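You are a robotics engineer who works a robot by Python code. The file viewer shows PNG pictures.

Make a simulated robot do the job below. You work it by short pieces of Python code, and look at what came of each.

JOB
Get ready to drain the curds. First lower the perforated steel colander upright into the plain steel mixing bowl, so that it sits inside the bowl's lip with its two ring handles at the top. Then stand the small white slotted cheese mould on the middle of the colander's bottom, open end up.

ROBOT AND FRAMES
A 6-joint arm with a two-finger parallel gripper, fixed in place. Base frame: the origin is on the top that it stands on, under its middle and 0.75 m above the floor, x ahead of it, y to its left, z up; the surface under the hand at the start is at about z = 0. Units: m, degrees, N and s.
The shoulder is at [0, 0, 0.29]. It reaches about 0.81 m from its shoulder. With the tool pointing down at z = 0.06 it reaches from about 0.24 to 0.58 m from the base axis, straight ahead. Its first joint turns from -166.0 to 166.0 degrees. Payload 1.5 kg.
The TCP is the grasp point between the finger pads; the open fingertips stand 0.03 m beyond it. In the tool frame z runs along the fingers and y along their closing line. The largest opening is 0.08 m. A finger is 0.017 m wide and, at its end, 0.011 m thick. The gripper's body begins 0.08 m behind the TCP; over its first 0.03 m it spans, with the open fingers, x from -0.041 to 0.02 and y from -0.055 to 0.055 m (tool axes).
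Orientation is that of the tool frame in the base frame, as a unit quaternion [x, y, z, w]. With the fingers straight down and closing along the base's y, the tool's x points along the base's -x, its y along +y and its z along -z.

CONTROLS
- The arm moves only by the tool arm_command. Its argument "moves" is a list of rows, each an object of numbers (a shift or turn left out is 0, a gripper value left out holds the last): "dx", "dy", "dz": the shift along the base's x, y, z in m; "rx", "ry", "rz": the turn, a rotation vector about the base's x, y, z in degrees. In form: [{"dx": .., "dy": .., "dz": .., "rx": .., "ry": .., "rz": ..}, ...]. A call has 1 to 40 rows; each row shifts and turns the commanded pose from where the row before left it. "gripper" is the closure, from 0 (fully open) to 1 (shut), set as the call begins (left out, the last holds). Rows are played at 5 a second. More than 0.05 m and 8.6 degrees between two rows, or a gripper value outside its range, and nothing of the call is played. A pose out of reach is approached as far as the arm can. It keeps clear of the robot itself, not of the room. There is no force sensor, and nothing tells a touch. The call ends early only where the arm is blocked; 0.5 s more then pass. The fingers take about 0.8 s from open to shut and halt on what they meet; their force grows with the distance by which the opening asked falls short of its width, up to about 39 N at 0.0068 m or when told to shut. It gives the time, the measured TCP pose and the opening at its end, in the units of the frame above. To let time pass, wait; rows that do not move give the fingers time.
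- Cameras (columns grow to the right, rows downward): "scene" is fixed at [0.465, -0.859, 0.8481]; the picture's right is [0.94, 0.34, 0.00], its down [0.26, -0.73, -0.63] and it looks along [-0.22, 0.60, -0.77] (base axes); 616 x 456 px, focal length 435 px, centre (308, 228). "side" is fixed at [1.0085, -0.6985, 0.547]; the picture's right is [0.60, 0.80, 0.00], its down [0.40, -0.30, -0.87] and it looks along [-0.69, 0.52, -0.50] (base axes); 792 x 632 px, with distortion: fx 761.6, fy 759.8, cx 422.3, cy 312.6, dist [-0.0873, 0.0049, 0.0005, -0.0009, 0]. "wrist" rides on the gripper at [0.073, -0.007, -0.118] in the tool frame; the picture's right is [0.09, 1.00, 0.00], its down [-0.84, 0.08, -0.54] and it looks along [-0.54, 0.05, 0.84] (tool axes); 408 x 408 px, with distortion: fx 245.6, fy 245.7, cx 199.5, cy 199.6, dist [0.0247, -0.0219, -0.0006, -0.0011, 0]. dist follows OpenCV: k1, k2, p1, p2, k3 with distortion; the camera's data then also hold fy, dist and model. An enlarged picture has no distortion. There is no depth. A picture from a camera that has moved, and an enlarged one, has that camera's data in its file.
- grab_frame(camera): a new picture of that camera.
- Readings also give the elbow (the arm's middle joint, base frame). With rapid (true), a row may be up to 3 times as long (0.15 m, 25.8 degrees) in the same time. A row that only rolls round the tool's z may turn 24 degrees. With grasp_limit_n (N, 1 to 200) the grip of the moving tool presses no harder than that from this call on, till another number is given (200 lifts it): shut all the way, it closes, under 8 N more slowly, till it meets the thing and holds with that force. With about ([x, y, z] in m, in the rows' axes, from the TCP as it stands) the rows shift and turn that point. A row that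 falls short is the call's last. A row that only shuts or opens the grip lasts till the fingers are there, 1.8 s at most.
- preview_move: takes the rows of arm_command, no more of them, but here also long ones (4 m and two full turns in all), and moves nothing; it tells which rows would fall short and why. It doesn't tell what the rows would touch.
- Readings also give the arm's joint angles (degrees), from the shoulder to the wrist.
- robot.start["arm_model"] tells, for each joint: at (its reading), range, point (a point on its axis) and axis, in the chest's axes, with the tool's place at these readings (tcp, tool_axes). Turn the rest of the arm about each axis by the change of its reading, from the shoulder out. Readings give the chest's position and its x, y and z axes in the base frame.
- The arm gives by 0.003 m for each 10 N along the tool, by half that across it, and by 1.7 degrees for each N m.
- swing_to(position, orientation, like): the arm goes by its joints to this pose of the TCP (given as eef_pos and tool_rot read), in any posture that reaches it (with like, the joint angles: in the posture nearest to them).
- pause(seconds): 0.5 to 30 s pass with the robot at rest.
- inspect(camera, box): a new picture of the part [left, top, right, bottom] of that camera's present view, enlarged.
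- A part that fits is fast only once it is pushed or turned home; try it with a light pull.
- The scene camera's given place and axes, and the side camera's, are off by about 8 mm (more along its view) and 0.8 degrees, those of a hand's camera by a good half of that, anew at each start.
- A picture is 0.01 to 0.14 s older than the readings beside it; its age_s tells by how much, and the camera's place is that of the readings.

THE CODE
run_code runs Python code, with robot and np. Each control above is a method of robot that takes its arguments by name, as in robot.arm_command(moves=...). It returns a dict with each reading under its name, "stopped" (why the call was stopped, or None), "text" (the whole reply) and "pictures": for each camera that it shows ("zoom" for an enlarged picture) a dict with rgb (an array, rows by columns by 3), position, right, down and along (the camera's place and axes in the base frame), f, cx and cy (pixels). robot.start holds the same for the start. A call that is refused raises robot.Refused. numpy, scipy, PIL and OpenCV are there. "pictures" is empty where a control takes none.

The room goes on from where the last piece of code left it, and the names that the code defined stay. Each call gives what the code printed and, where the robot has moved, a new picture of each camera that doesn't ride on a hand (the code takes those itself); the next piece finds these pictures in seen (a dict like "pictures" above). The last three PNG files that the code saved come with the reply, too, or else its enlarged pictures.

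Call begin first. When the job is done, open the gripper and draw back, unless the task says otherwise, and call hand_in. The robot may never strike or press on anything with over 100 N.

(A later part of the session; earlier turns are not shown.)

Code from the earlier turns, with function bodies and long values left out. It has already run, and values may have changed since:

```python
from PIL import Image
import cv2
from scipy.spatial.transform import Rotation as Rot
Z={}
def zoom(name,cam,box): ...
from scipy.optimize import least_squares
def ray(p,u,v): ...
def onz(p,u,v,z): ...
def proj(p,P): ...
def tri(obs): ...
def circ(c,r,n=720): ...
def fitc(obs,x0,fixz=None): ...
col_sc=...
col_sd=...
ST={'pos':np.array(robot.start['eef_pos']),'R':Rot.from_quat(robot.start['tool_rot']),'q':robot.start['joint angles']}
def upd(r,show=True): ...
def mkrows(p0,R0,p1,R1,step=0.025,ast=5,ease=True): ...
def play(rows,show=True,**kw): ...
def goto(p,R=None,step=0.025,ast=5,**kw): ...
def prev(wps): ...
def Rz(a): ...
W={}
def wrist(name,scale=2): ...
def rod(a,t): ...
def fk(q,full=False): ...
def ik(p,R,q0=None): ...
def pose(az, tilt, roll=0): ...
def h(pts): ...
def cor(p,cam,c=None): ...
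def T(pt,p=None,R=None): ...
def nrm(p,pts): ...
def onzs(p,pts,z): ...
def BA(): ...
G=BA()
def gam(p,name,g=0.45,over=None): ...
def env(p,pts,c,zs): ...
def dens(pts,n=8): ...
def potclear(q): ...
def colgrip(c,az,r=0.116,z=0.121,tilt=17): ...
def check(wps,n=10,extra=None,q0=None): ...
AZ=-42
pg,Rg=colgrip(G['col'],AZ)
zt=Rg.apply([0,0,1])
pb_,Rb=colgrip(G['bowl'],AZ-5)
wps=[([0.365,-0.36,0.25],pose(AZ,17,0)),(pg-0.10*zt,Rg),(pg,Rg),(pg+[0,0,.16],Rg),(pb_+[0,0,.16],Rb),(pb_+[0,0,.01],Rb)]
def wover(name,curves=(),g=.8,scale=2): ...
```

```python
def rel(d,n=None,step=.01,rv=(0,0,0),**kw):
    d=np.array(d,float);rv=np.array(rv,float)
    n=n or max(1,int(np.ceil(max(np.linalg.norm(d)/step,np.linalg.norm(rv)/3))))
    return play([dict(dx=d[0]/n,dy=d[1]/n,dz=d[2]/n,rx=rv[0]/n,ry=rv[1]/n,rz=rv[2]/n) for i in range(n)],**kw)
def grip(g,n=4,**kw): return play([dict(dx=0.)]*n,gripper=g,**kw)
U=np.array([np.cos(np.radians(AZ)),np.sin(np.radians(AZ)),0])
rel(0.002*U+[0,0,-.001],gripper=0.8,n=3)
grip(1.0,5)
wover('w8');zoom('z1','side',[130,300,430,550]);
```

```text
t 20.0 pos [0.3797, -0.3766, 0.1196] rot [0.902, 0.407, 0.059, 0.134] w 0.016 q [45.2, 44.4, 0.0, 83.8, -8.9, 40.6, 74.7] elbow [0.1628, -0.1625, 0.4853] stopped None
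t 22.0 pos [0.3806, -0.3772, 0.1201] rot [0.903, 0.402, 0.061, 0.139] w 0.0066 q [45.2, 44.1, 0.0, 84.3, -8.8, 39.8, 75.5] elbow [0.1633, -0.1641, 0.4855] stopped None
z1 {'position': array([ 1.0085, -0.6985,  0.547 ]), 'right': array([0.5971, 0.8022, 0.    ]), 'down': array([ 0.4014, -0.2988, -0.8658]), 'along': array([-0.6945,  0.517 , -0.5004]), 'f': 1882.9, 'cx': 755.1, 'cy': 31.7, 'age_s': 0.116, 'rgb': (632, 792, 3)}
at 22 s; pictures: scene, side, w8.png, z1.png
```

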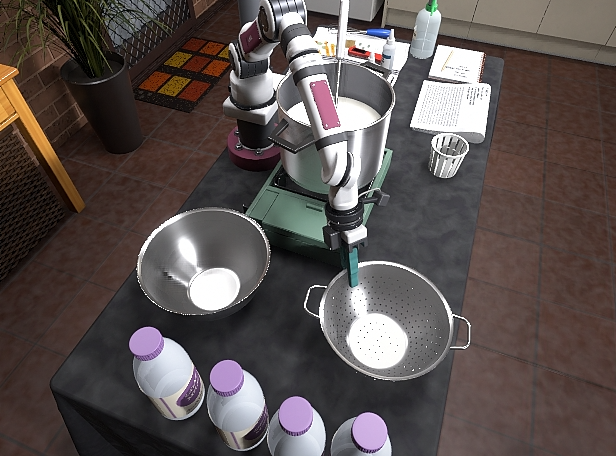

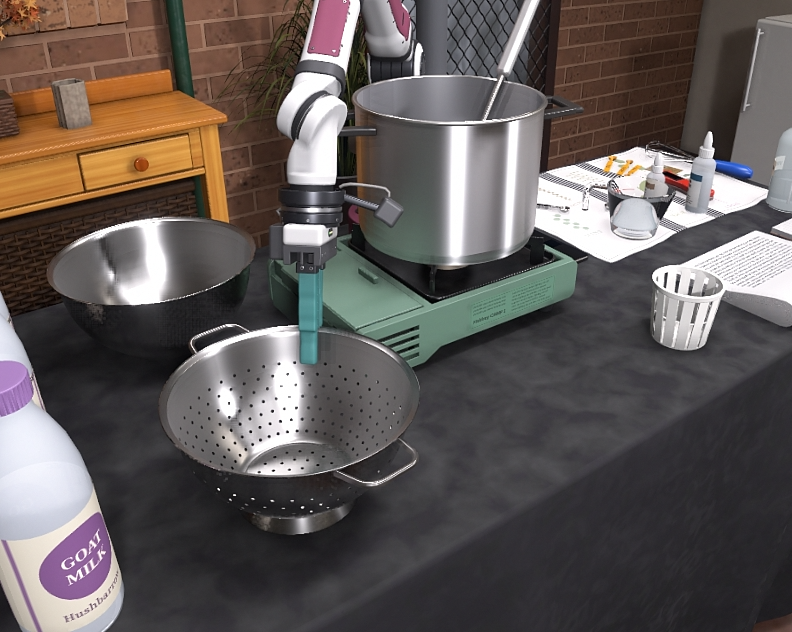

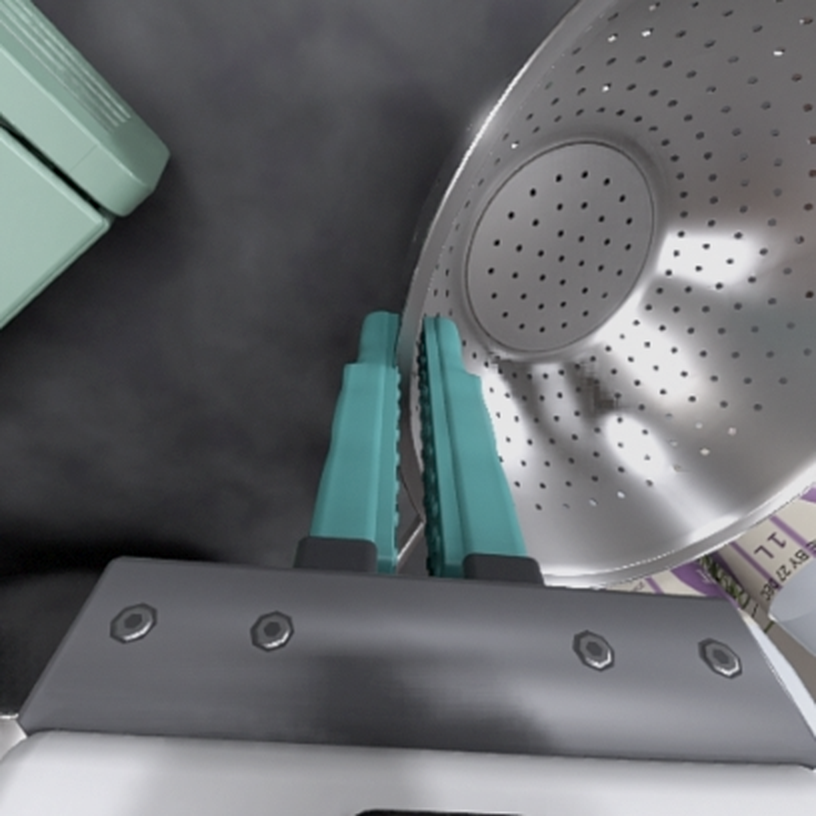

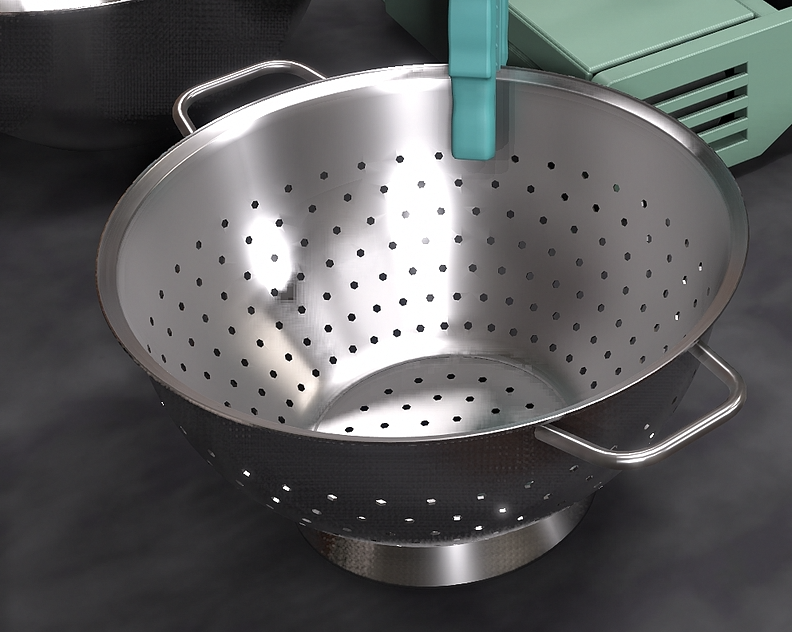

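```python
rel([0,0,.03],step=.005)
wover('w9');zoom('z1','side',[130,270,450,550]);zoom('z2','scene',[290,230,490,390]);
```

```text
t 23.5 pos [0.3796, -0.3771, 0.1512] rot [0.902, 0.406, 0.056, 0.134] w 0.0067 q [45.1, 41.5, 0.0, 82.2, -11.3, 46.2, 74.0] elbow [0.1548, -0.1577, 0.4942] stopped None
z1 {'position': array([ 1.0085, -0.6985,  0.547 ]), 'right': array([0.5971, 0.8022, 0.    ]), 'down': array([ 0.4014, -0.2988, -0.8658]), 'along': array([-0.6945,  0.517 , -0.5004]), 'f': 1682.8, 'cx': 694.7, 'cy': 95.5, 'age_s': 0.121, 'rgb': (632, 792, 3)}
z2 {'position': array([ 0.465 , -0.859 ,  0.8481]), 'right': array([0.9397, 0.342 , 0.    ]), 'down': array([ 0.2644, -0.7265, -0.6343]), 'along': array([-0.2169,  0.596 , -0.7731]), 'f': 1239.3, 'cx': 74.3, 'cy': -5.7, 'age_s': 0.109, 'rgb': (456, 616, 3)}
at 24 s; pictures: scene, side, w9.png, z1.png, z2.png
```

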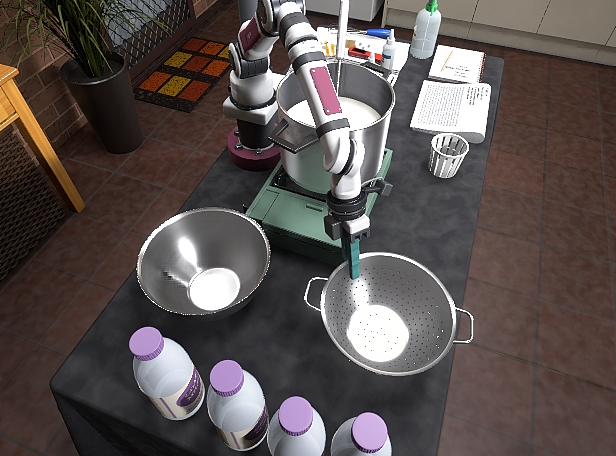

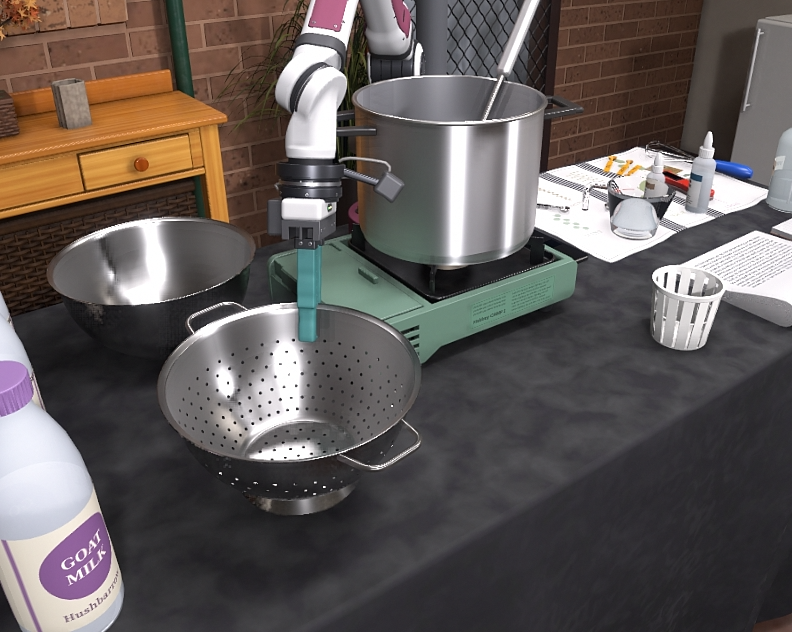

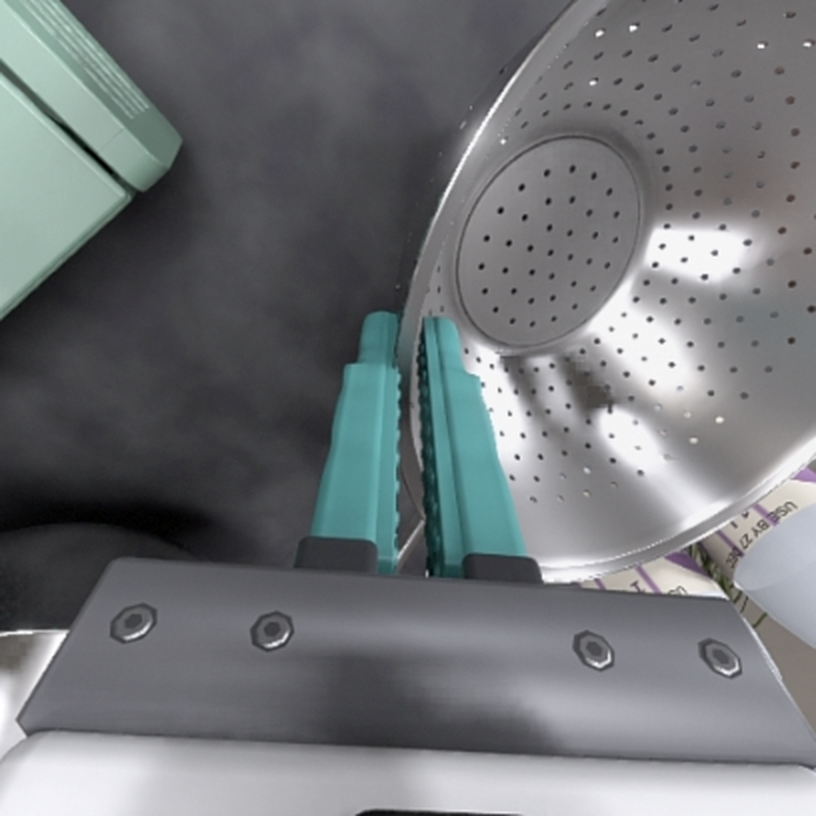

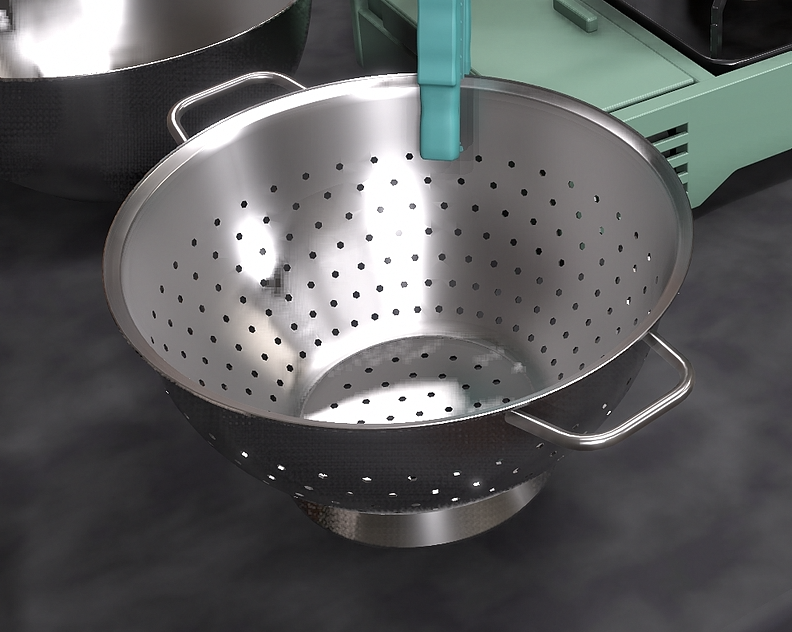

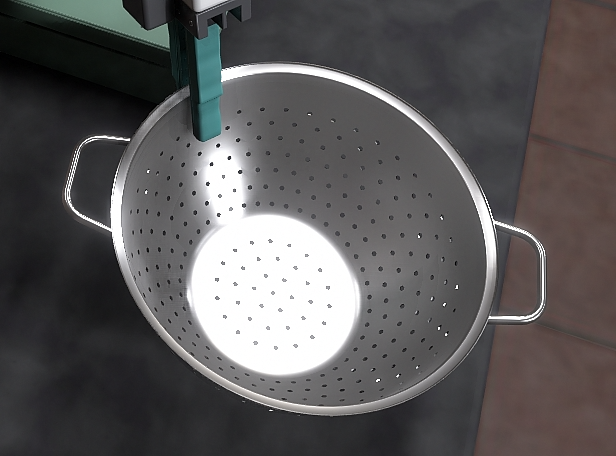

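```python
def fit3(obs,c0,r):
    def res(x):
        n=np.array([x[3],x[4],1]);n/=np.linalg.norm(n);out=[]
        for p,pts in obs:
            d=nrm(p,pts)@np.array([p['right'],p['down'],p['along']]);o=np.array(p['position'])
            P=o+d*(((x[:3]-o)@n)/(d@n))[:,None]
            out.append(np.linalg.norm(P-x[:3],axis=1)-r)
        return np.concatenate(out)
    s=least_squares(res,np.r_[c0,0,0],x_scale=.01);n=np.array([s.x[3],s.x[4],1]);n/=np.linalg.norm(n)
    print('centre',s.x[:3].round(4),'normal',n.round(4),'tilt',round(np.degrees(np.arccos(n[2])),1),'maxres',np.abs(s.fun).max().round(4))
    return s.x[:3],n
def circ3(c,n,r,k=120):
    a=np.cross(n,[0,1,0]);a/=np.linalg.norm(a);b=np.cross(n,a);t=np.linspace(0,2*np.pi,k,endpoint=False)
    return c+r*(np.outer(np.cos(t),a)+np.outer(np.sin(t),b))
print('before');fit3([(cor(Z['sd_col'],'side'),col_sd),(cor(Z['sc_col'],'scene'),col_sc)],[.46,-.45,.12],.1195)
c1,n1=fit3([(cor(Z['z1'],'side'),[(103,265),(122,205),(185,143),(300,90),(390,73),(520,82),(610,115),(672,170),(693,230),(680,285),(630,348),(540,401),(440,424),(350,427),(250,412),(170,380),(120,325)]),
 (cor(Z['z2'],'scene'),[(110,215),(120,160),(160,105),(240,65),(280,62),(350,73),(420,113),(472,175),(497,255),(487,320),(445,381),(385,410),(330,416),(250,402),(185,362),(133,298)])],[.46,-.45,.15],.1195)
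CT=ST['R'].inv().apply(c1-ST['pos']);NT=ST['R'].inv().apply(n1);print(CT,NT)
```

```text
before
centre [ 0.4652 -0.4542  0.1246] normal [ 3.5e-03 -8.0e-04  1.0e+00] tilt 0.2 maxres 0.0019
centre [ 0.471  -0.4456  0.148 ] normal [ 0.0529 -0.0165  0.9985] tilt 3.2 maxres 0.0015
[0.00950239 0.1081403  0.03567932] [ 0.0150217   0.33532954 -0.94198113]
at 24 s; pictures: none, as the robot has not moved
```

```python
ax=np.cross(n1,[0,0,1]);Rl=Rot.from_rotvec(ax/np.linalg.norm(ax)*np.arccos(n1[2]))*ST['R']
def tcp_for(c,R): return np.array(c,float)-R.apply(CT)
Rb=Rz(-5)*Rl
cb=G['bowl'][:3].copy()
wps=[(tcp_for([0.468,-0.446,0.29],Rl),Rl),(tcp_for([cb[0],cb[1],0.29],Rb),Rb),(tcp_for([cb[0],cb[1],0.135],Rb),Rb)]
check(wps)
goto(*wps[0],step=.012);wover('w10')
```

```text
[ 0.377 -0.378  0.287] [ 46.1  30.7   0.   72.1 -15.8  67.8  66. ] err 0.0 dq 2.4 clear [0.09  0.18  0.139 0.14  0.142] 
[ 0.018 -0.374  0.287] [ 96.5   5.    0.  109.    1.3  64.7  13.3] err 0.0 dq 8.2 clear [0.109 0.248 0.221 0.168 0.127] 
[ 0.018 -0.374  0.132] [ 96.5  21.8   0.  123.3  27.6  31.4   1.4] err 0.0 dq 3.9 clear [0.126 0.263 0.219 0.205 0.199] 
t 26.9 pos [0.3775, -0.3784, 0.2869] rot [0.899, 0.403, 0.076, 0.151] w 0.0067 q [46.0, 30.8, 0.0, 72.3, -15.8, 67.5, 66.2] elbow [0.1272, -0.1285, 0.5345] stopped None
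at 27 s; pictures: scene, side, w10.png
```

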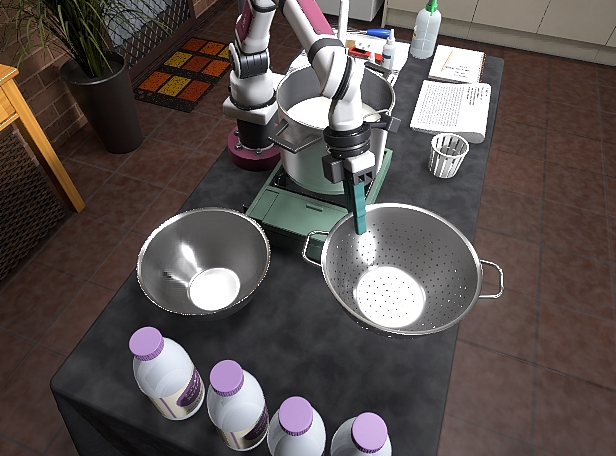

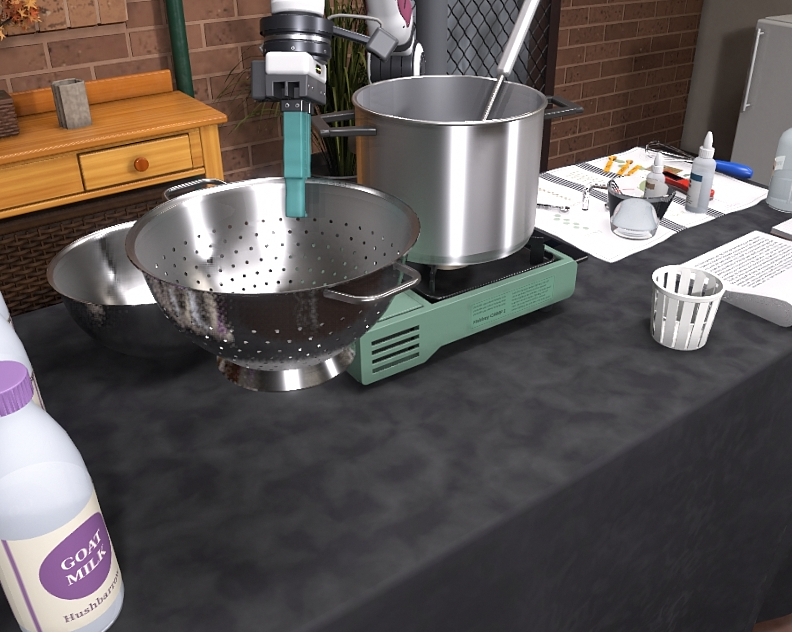

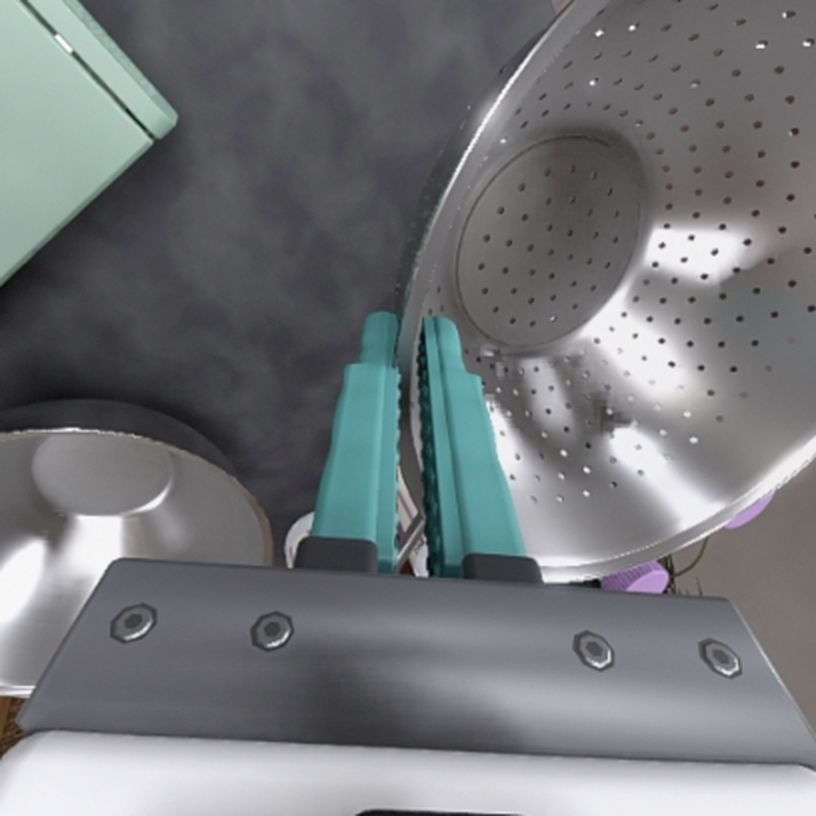

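```python
goto(*wps[1],step=.016)
goto(tcp_for([cb[0],cb[1],0.20],Rb),Rb,step=.012)
def zov(name,cam,box,curves,g=.7):
    r=robot.inspect(camera=cam,box=box);p=r['pictures']['zoom'];Z[name]=p
    gam(cor(p,cam),name,g,curves)
def curves():
    return [(circ3(T(CT),ST['R'].apply(NT),.1195,60),(255,0,0)),(circ(G['bowl'][:3],G['bowl'][3],60),(0,255,0))]
wover('w11',curves());zov('z1','side',[20,130,300,370],curves());zov('z2','scene',[100,160,300,330],curves())
print(T(CT),ST['R'].apply(NT))
```

```text
t 32.6 pos [0.0175, -0.3721, 0.2845] rot [0.916, 0.364, 0.072, 0.155] w 0.0067 q [96.7, 4.9, 0.0, 109.7, 1.7, 64.3, 12.9] elbow [-0.0025, -0.0581, 0.5859] stopped None
t 35.1 pos [0.0155, -0.3739, 0.1975] rot [0.916, 0.364, 0.069, 0.154] w 0.0067 q [96.7, 12.9, 0.0, 119.3, 13.6, 44.6, 9.9] elbow [-0.0077, -0.0967, 0.5776] stopped None
[ 0.10071683 -0.4499909   0.19992901] [ 0.00270447 -0.00179613  0.99999473]
at 35 s; pictures: scene, side, w11.png, z1.png, z2.png
```

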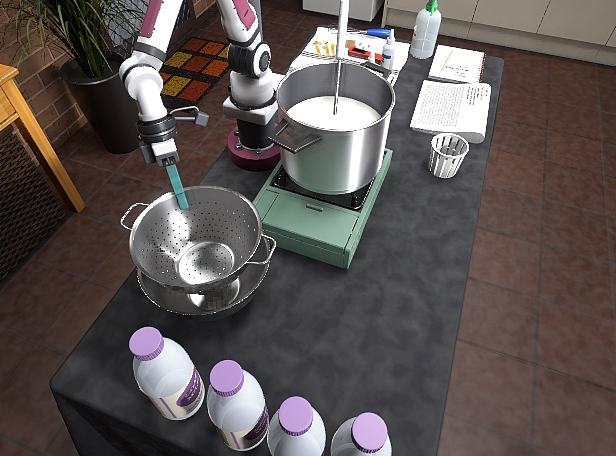

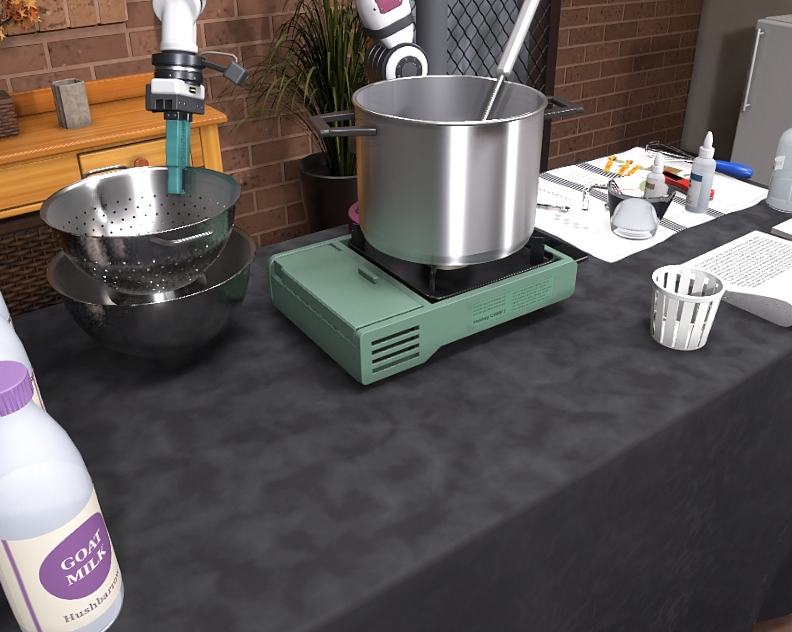

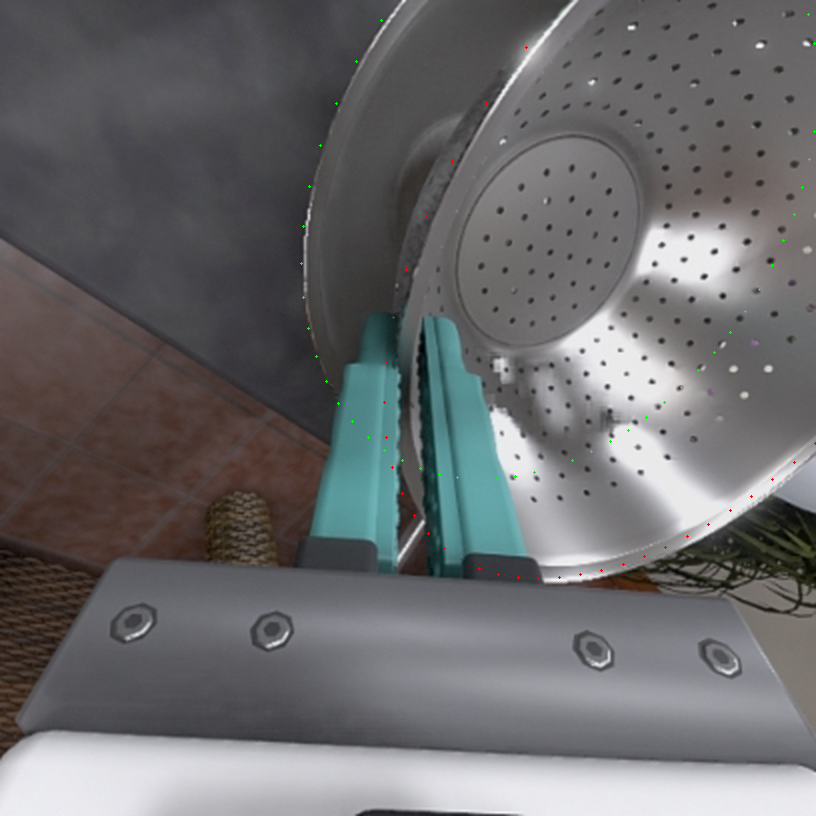

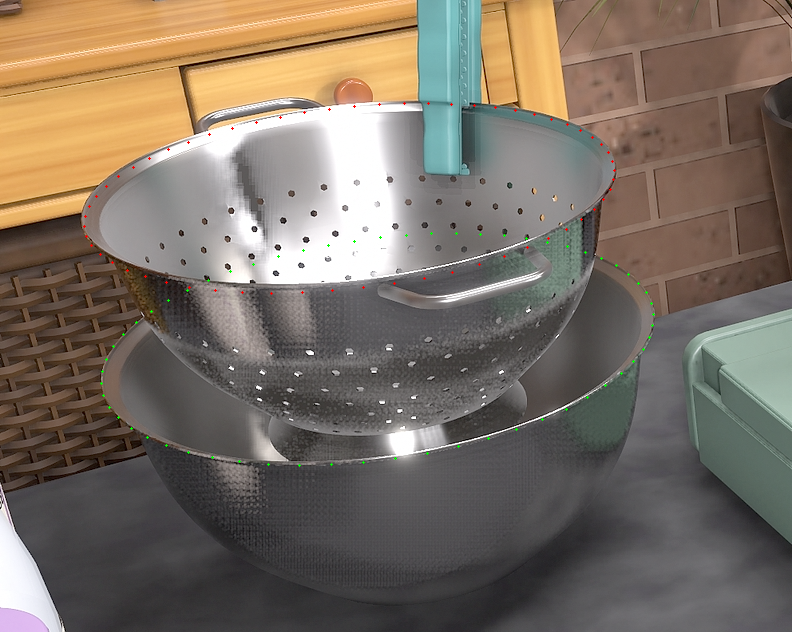

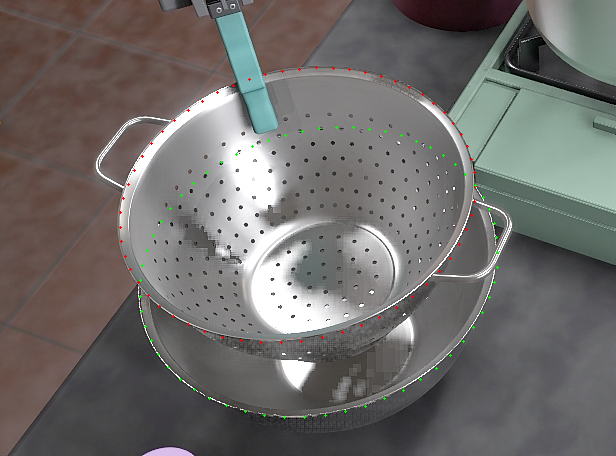

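```python
c2,n2=fit3([(cor(Z['z1'],'side'),[(81,218),(110,177),(200,134),(300,109),(390,101),(510,107),(580,127),(616,165),(598,204),(530,241),(440,265),(340,282),(260,286),(180,280),(110,257)]),
 (cor(Z['z2'],'scene'),[(118,225),(130,168),(170,118),(220,86),(310,66),(380,73),(440,106),(470,148),(474,195),(455,247),(405,297),(340,330),(270,340),(200,328),(145,292)])],[.1,-.45,.2],.1195)
cbw,nb=fit3([(cor(Z['z1'],'side'),[(102,380),(115,345),(135,325),(600,256),(635,277),(655,312),(635,360),(570,406),(480,438),(380,459),(290,464),(200,455),(130,425)]),
 (cor(Z['z2'],'scene'),[(138,295),(150,345),(185,386),(240,411),(300,418),(370,404),(430,372),(478,318),(496,260)])],[.1,-.45,.12],.1298)
CT2=ST['R'].inv().apply(c2-ST['pos']);NT2=ST['R'].inv().apply(n2);print(CT2,NT2,CT,NT)
print('tcp to col centre',np.linalg.norm((c2-ST['pos'])[:2]), (c2-ST['pos'])[2], np.degrees(np.arctan2(*(c2-ST['pos'])[1::-1])))
for zz in (0.03,0.02,0.01,0,-0.005,-.01):
    P=T([0,-(0.0033+0.011),zz]);print(zz,'outer finger r',np.linalg.norm((P-c2)[:2]).round(4),'z rel rim',(P-c2)[2].round(4))
```

```text
centre [ 0.1    -0.4497  0.2021] normal [-0.0019  0.002   1.    ] tilt 0.2 maxres 0.0028
centre [ 0.1021 -0.45    0.1223] normal [-0.0027 -0.0051  1.    ] tilt 0.3 maxres 0.0017
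[0.00922007 0.10813112 0.03340382] [ 0.01428968  0.32978873 -0.94394661] [0.00950239 0.1081403  0.03567932] [ 0.0150217   0.33532954 -0.94198113]
tcp to col centre 0.11345615381212297 0.00456782849670942 -41.88743098705395
0.03 outer finger r 0.1169 z rel rim -0.0376
0.02 outer finger r 0.1202 z rel rim -0.0282
0.01 outer finger r 0.1236 z rel rim -0.0188
0 outer finger r 0.1269 z rel rim -0.0093
-0.005 outer finger r 0.1286 z rel rim -0.0046
-0.01 outer finger r 0.1302 z rel rim 0.0001
at 35 s; pictures: none, as the robot has not moved
```

```python
CT,NT=CT2,NT2
U2=np.array([np.cos(np.radians(-45)),np.sin(np.radians(-45)),0])
tgt=np.array([0.1025,-0.450,0.153])+0.006*U2
rel(tgt-T(CT),step=.006)
print(T(CT),ST['R'].apply(NT))
wover('w12');zov('z1','side',[30,170,280,370],curves());zov('z2','scene',[110,180,290,325],curves())
```

```text
t 37.8 pos [0.0243, -0.3786, 0.1501] rot [0.916, 0.364, 0.069, 0.154] w 0.0067 q [95.2, 19.9, 0.0, 121.7, 22.8, 34.4, 6.3] elbow [-0.0166, -0.128, 0.5585] stopped None
[ 0.10876334 -0.45435119  0.15466783] [-0.00187243  0.00196574  0.99999631]
at 38 s; pictures: scene, side, w12.png, z1.png, z2.png
```

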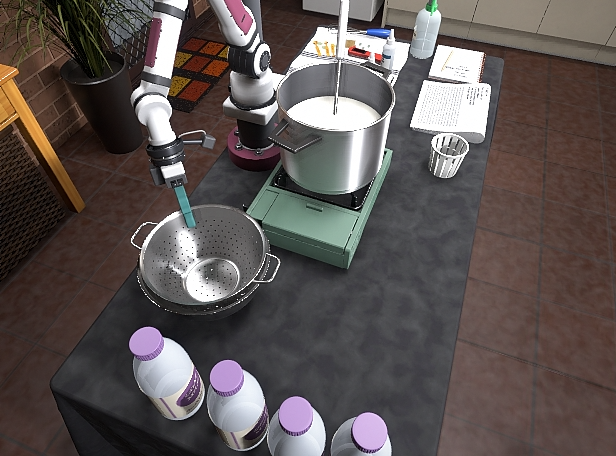

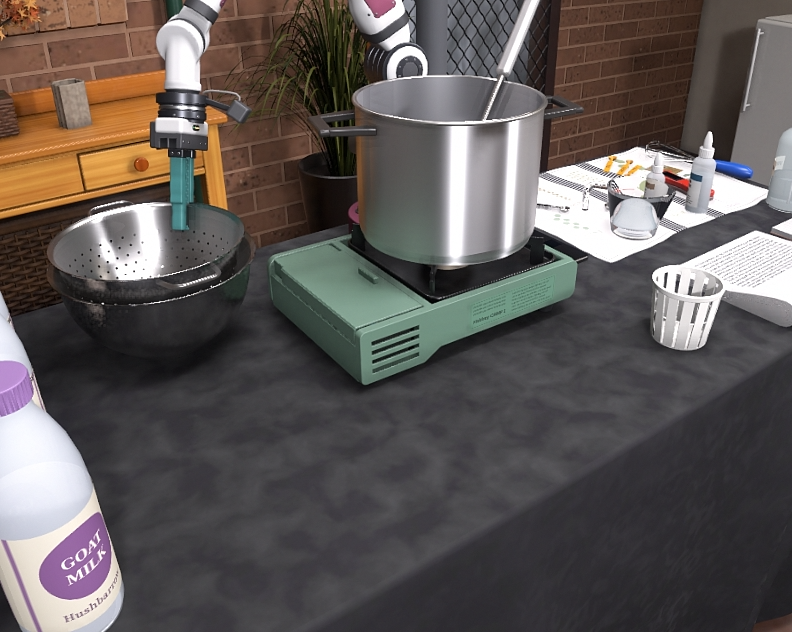

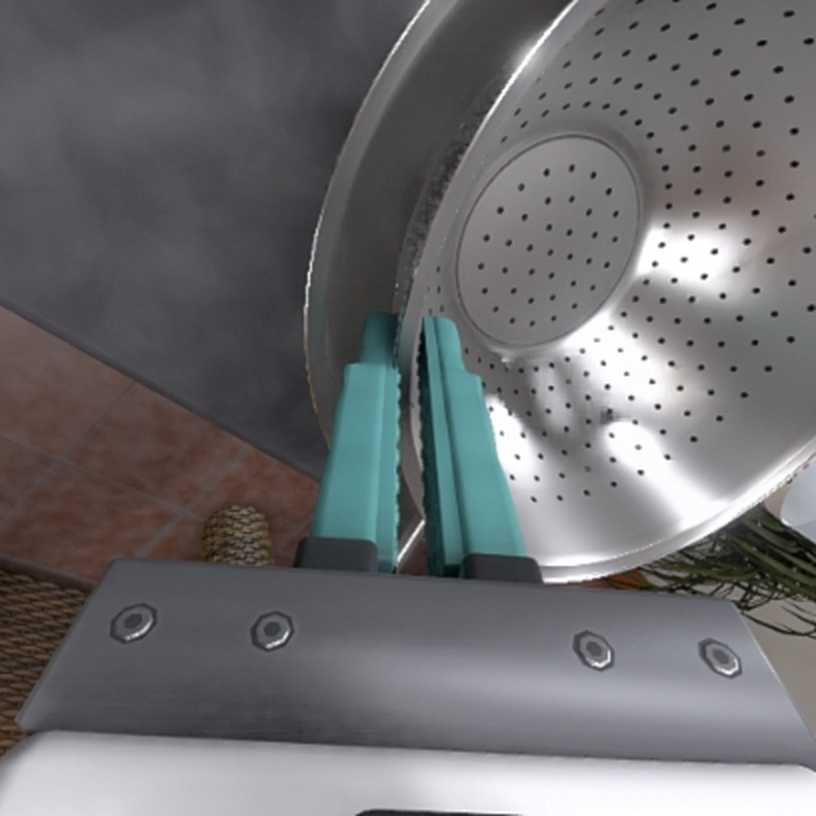

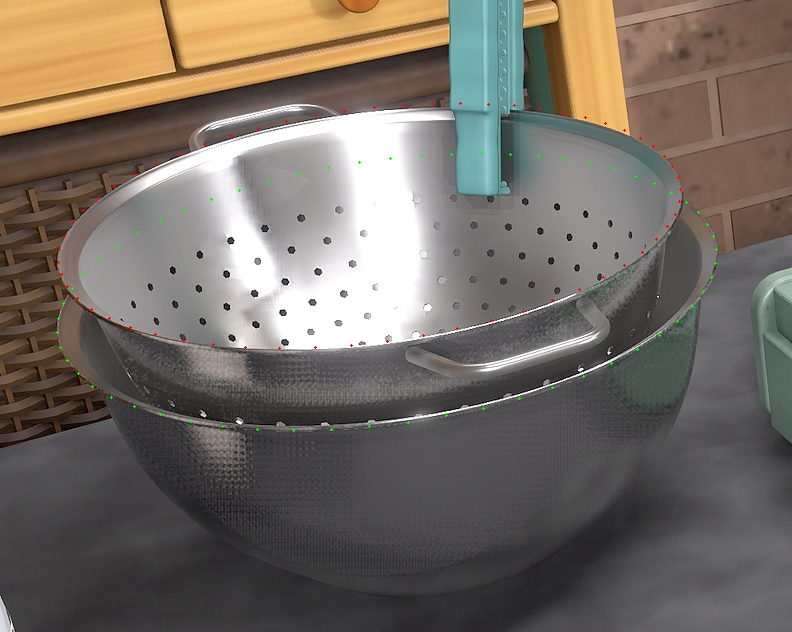

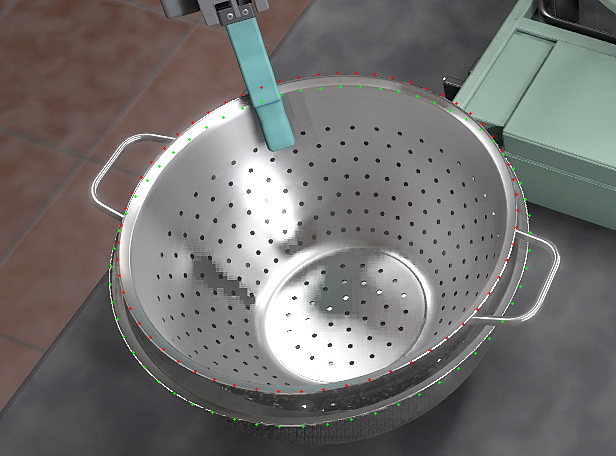

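```python
def shift(a,b,box):
    l,t,r,bt=box
    A=cv2.cvtColor(a['rgb'],cv2.COLOR_RGB2GRAY).astype(np.float32);B=cv2.cvtColor(b['rgb'],cv2.COLOR_RGB2GRAY).astype(np.float32)
    A=A-cv2.GaussianBlur(A,(0,0),3);B=B-cv2.GaussianBlur(B,(0,0),3)
    m=8;M=cv2.matchTemplate(B[t-m:bt+m,l-m:r+m],A[t:bt,l:r],cv2.TM_CCOEFF_NORMED)
    y,x=np.unravel_index(M.argmax(),M.shape)
    def sub(v,i): return 0 if i in(0,len(v)-1) else (v[i-1]-v[i+1])/(2*(v[i-1]-2*v[i]+v[i+1]))
    return np.array([x-m+sub(M[y],x),y-m+sub(M[:,x],y)]).round(2),round(float(M.max()),2)
ref=W['w12']
rel(-0.002*U2+[0,0,-.006],n=2)
for i in range(6):
    p=wrist('w13');s1=shift(ref,p,(240,80,310,160));s2=shift(ref,p,(340,20,398,100))
    print(T(CT).round(4),s1,s2)
    if np.abs(s1[0]).max()>0.6 or T(CT)[2]<0.1335: break
    rel([0,0,-.003],n=2,show=False)
zov('z1','side',[30,170,280,370],curves());zov('z2','scene',[110,180,290,325],curves())
```

```text
t 38.7 pos [0.0231, -0.3777, 0.1429] rot [0.916, 0.364, 0.069, 0.154] w 0.0067 q [95.4, 20.7, 0.0, 122.3, 24.5, 33.0, 4.9] elbow [-0.0116, -0.1363, 0.5594] stopped None
[ 0.1076 -0.4535  0.1475] (array([-0.  ,  0.01]), 0.99) (array([0.01, 0.01]), 1.0)
[ 0.1073 -0.4534  0.1449] (array([0.01, 0.02]), 0.97) (array([0.02, 0.02]), 0.99)
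[ 0.1075 -0.4534  0.1411] (array([0.01, 0.01]), 0.99) (array([0.02, 0.01]), 0.99)
[ 0.1073 -0.4532  0.1396] (array([0.23, 0.14]), 0.96) (array([0.42, 0.13]), 0.95)
[ 0.1062 -0.4544  0.1389] (array([0.67, 0.01]), 0.9) (array([0.99, 0.15]), 0.98)
at 41 s; pictures: scene, side, w13.png, z1.png, z2.png
```

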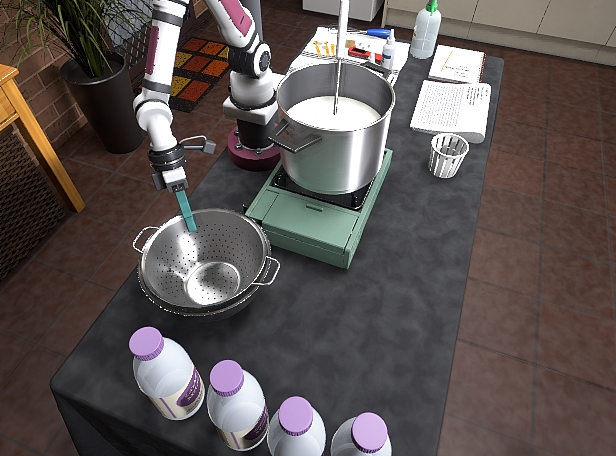

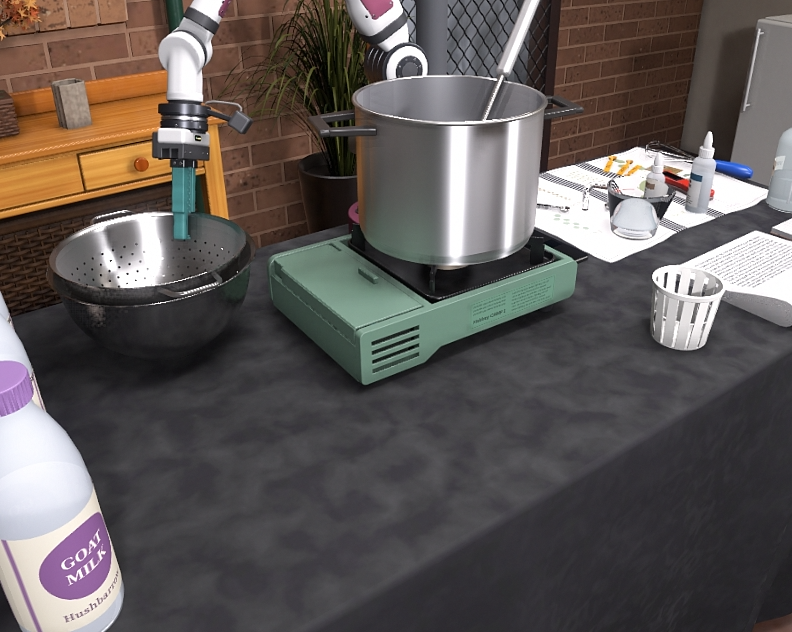

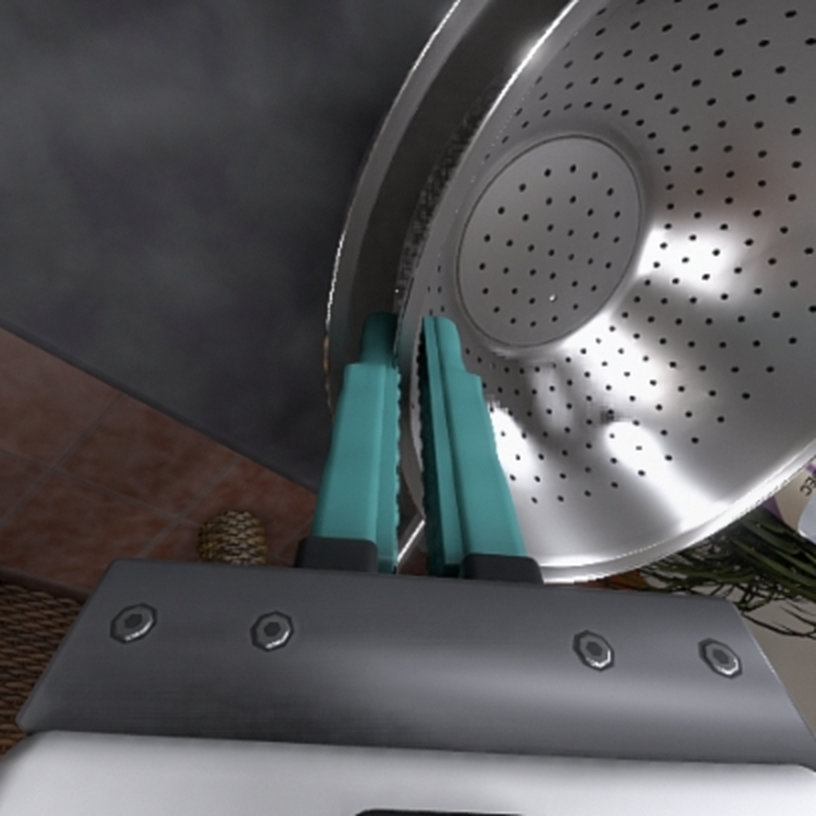

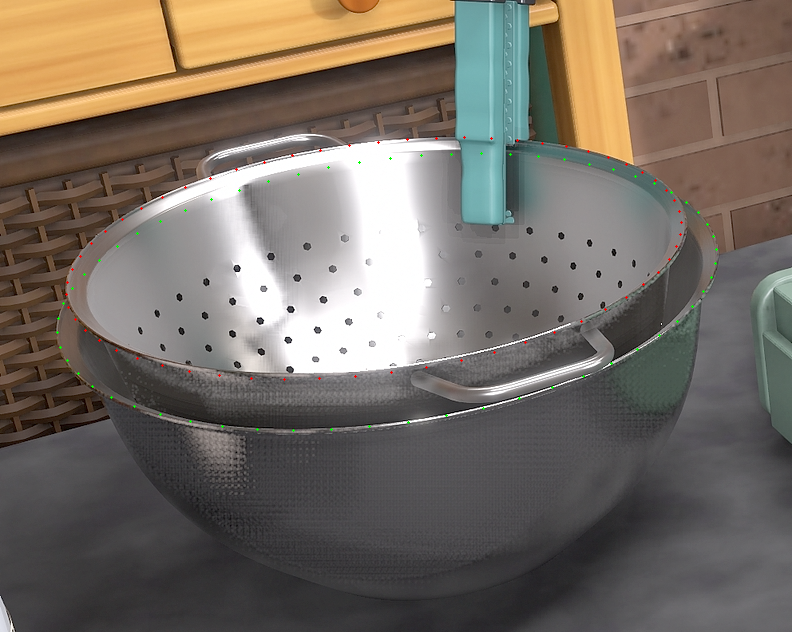

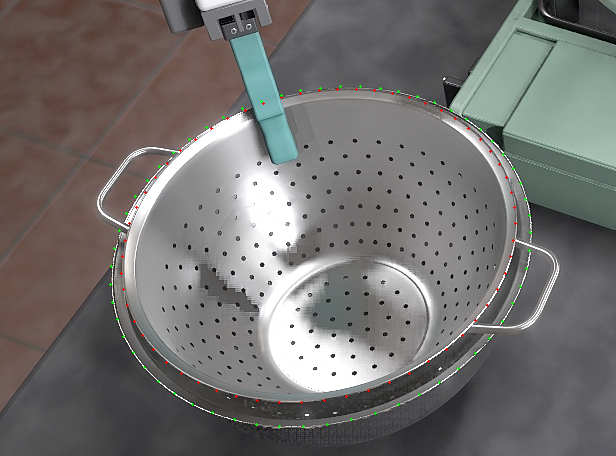

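```python
rel(0.0015*U2,n=3,gripper=0.825)
grip(0.825,3)
wover('w14');zov('z1','side',[30,170,280,370],curves());zov('z2','scene',[110,180,290,325],curves())
```

```text
t 42.6 pos [0.0244, -0.3797, 0.1328] rot [0.916, 0.363, 0.067, 0.156] w 0.0134 q [95.0, 22.2, 0.0, 122.5, 26.5, 30.9, 4.1] elbow [-0.0118, -0.1408, 0.5556] stopped None
t 43.3 pos [0.0245, -0.3798, 0.1327] rot [0.916, 0.363, 0.066, 0.156] w 0.0134 q [94.9, 22.2, 0.0, 122.4, 26.5, 30.8, 4.2] elbow [-0.0118, -0.1408, 0.5556] stopped None
at 43 s; pictures: scene, side, w14.png, z1.png, z2.png
```

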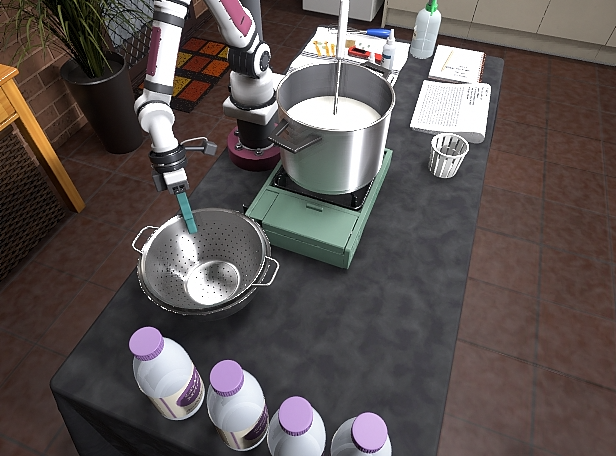

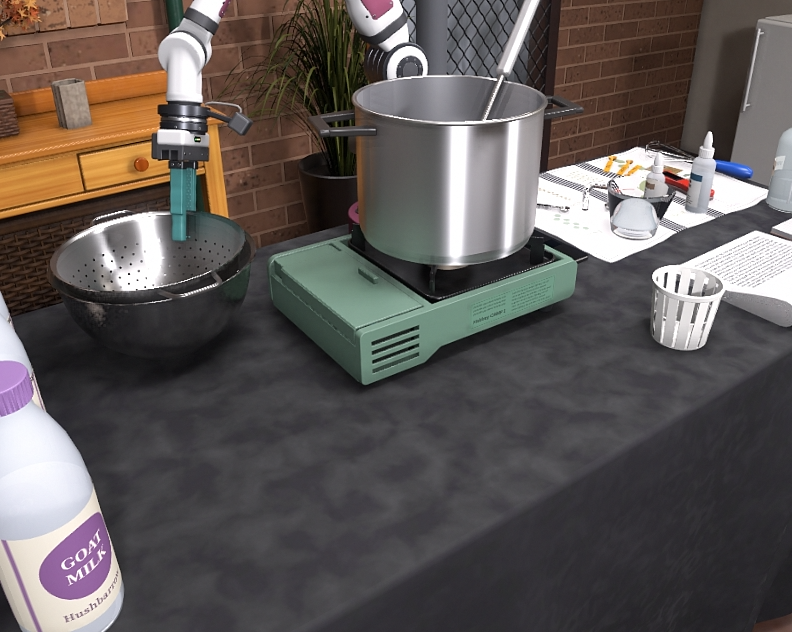

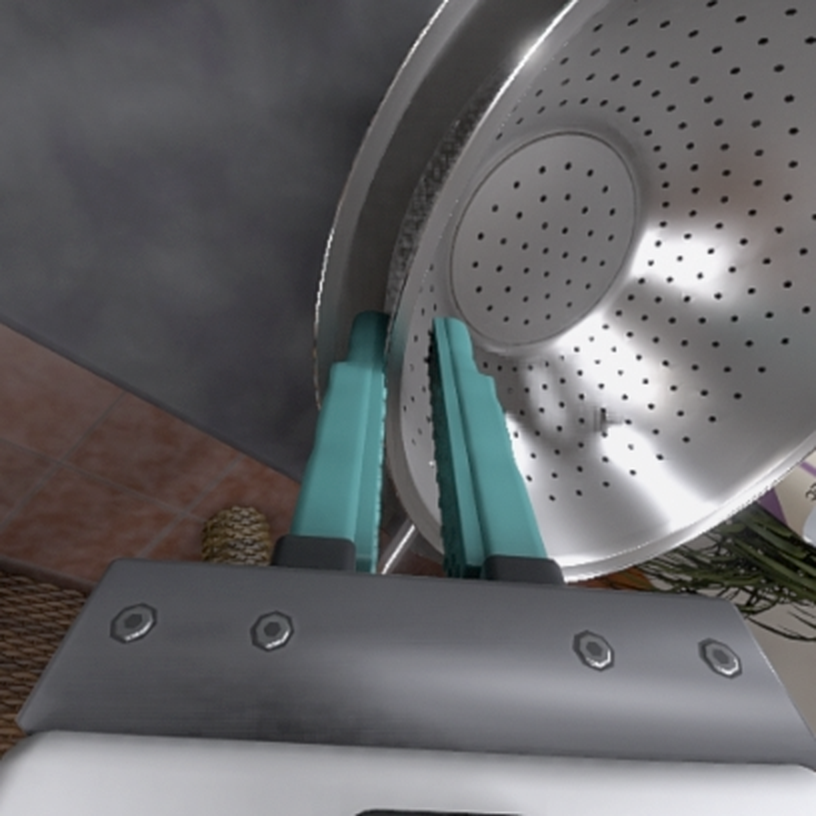

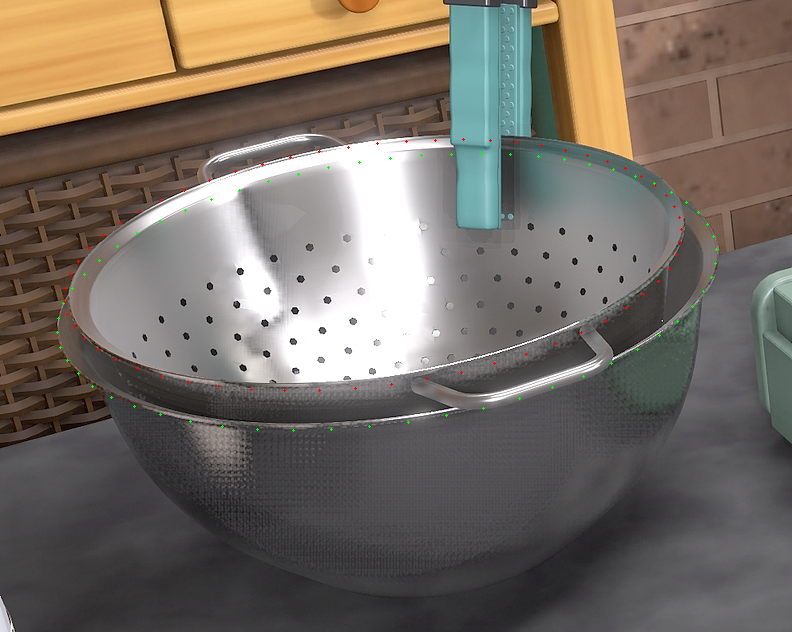

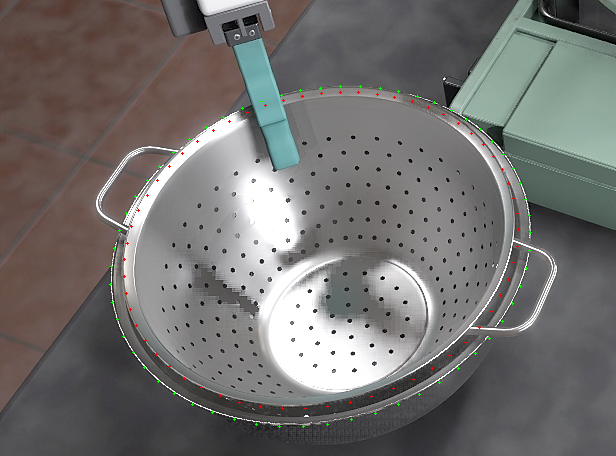

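```python
zt=ST['R'].apply([0,0,1])
rel(-0.002*U2-0.003*zt,n=2)
rel(-0.018*zt-0.001*U2,step=.003)
wover('w15')
rel(-0.035*zt,step=.004)
wover('w16');zov('z1','side',[30,170,280,370],curves()[1:])
```

```text
t 44.0 pos [0.0228, -0.3773, 0.1336] rot [0.916, 0.363, 0.068, 0.156] w 0.0131 q [95.5, 22.0, 0.0, 122.9, 27.2, 31.0, 2.9] elbow [-0.0135, -0.1406, 0.5586] stopped None
t 46.3 pos [0.0173, -0.3725, 0.1505] rot [0.916, 0.363, 0.068, 0.156] w 0.0135 q [96.4, 18.7, 0.0, 123.2, 23.5, 34.2, 4.5] elbow [-0.0156, -0.1232, 0.5652] stopped None
t 48.4 pos [0.0077, -0.3635, 0.1838] rot [0.916, 0.363, 0.068, 0.156] w 0.0135 q [98.3, 13.1, 0.0, 122.8, 17.3, 40.9, 6.2] elbow [-0.0141, -0.0958, 0.5743] stopped None
at 48 s; pictures: scene, side, w15.png, w16.png, z1.png
```

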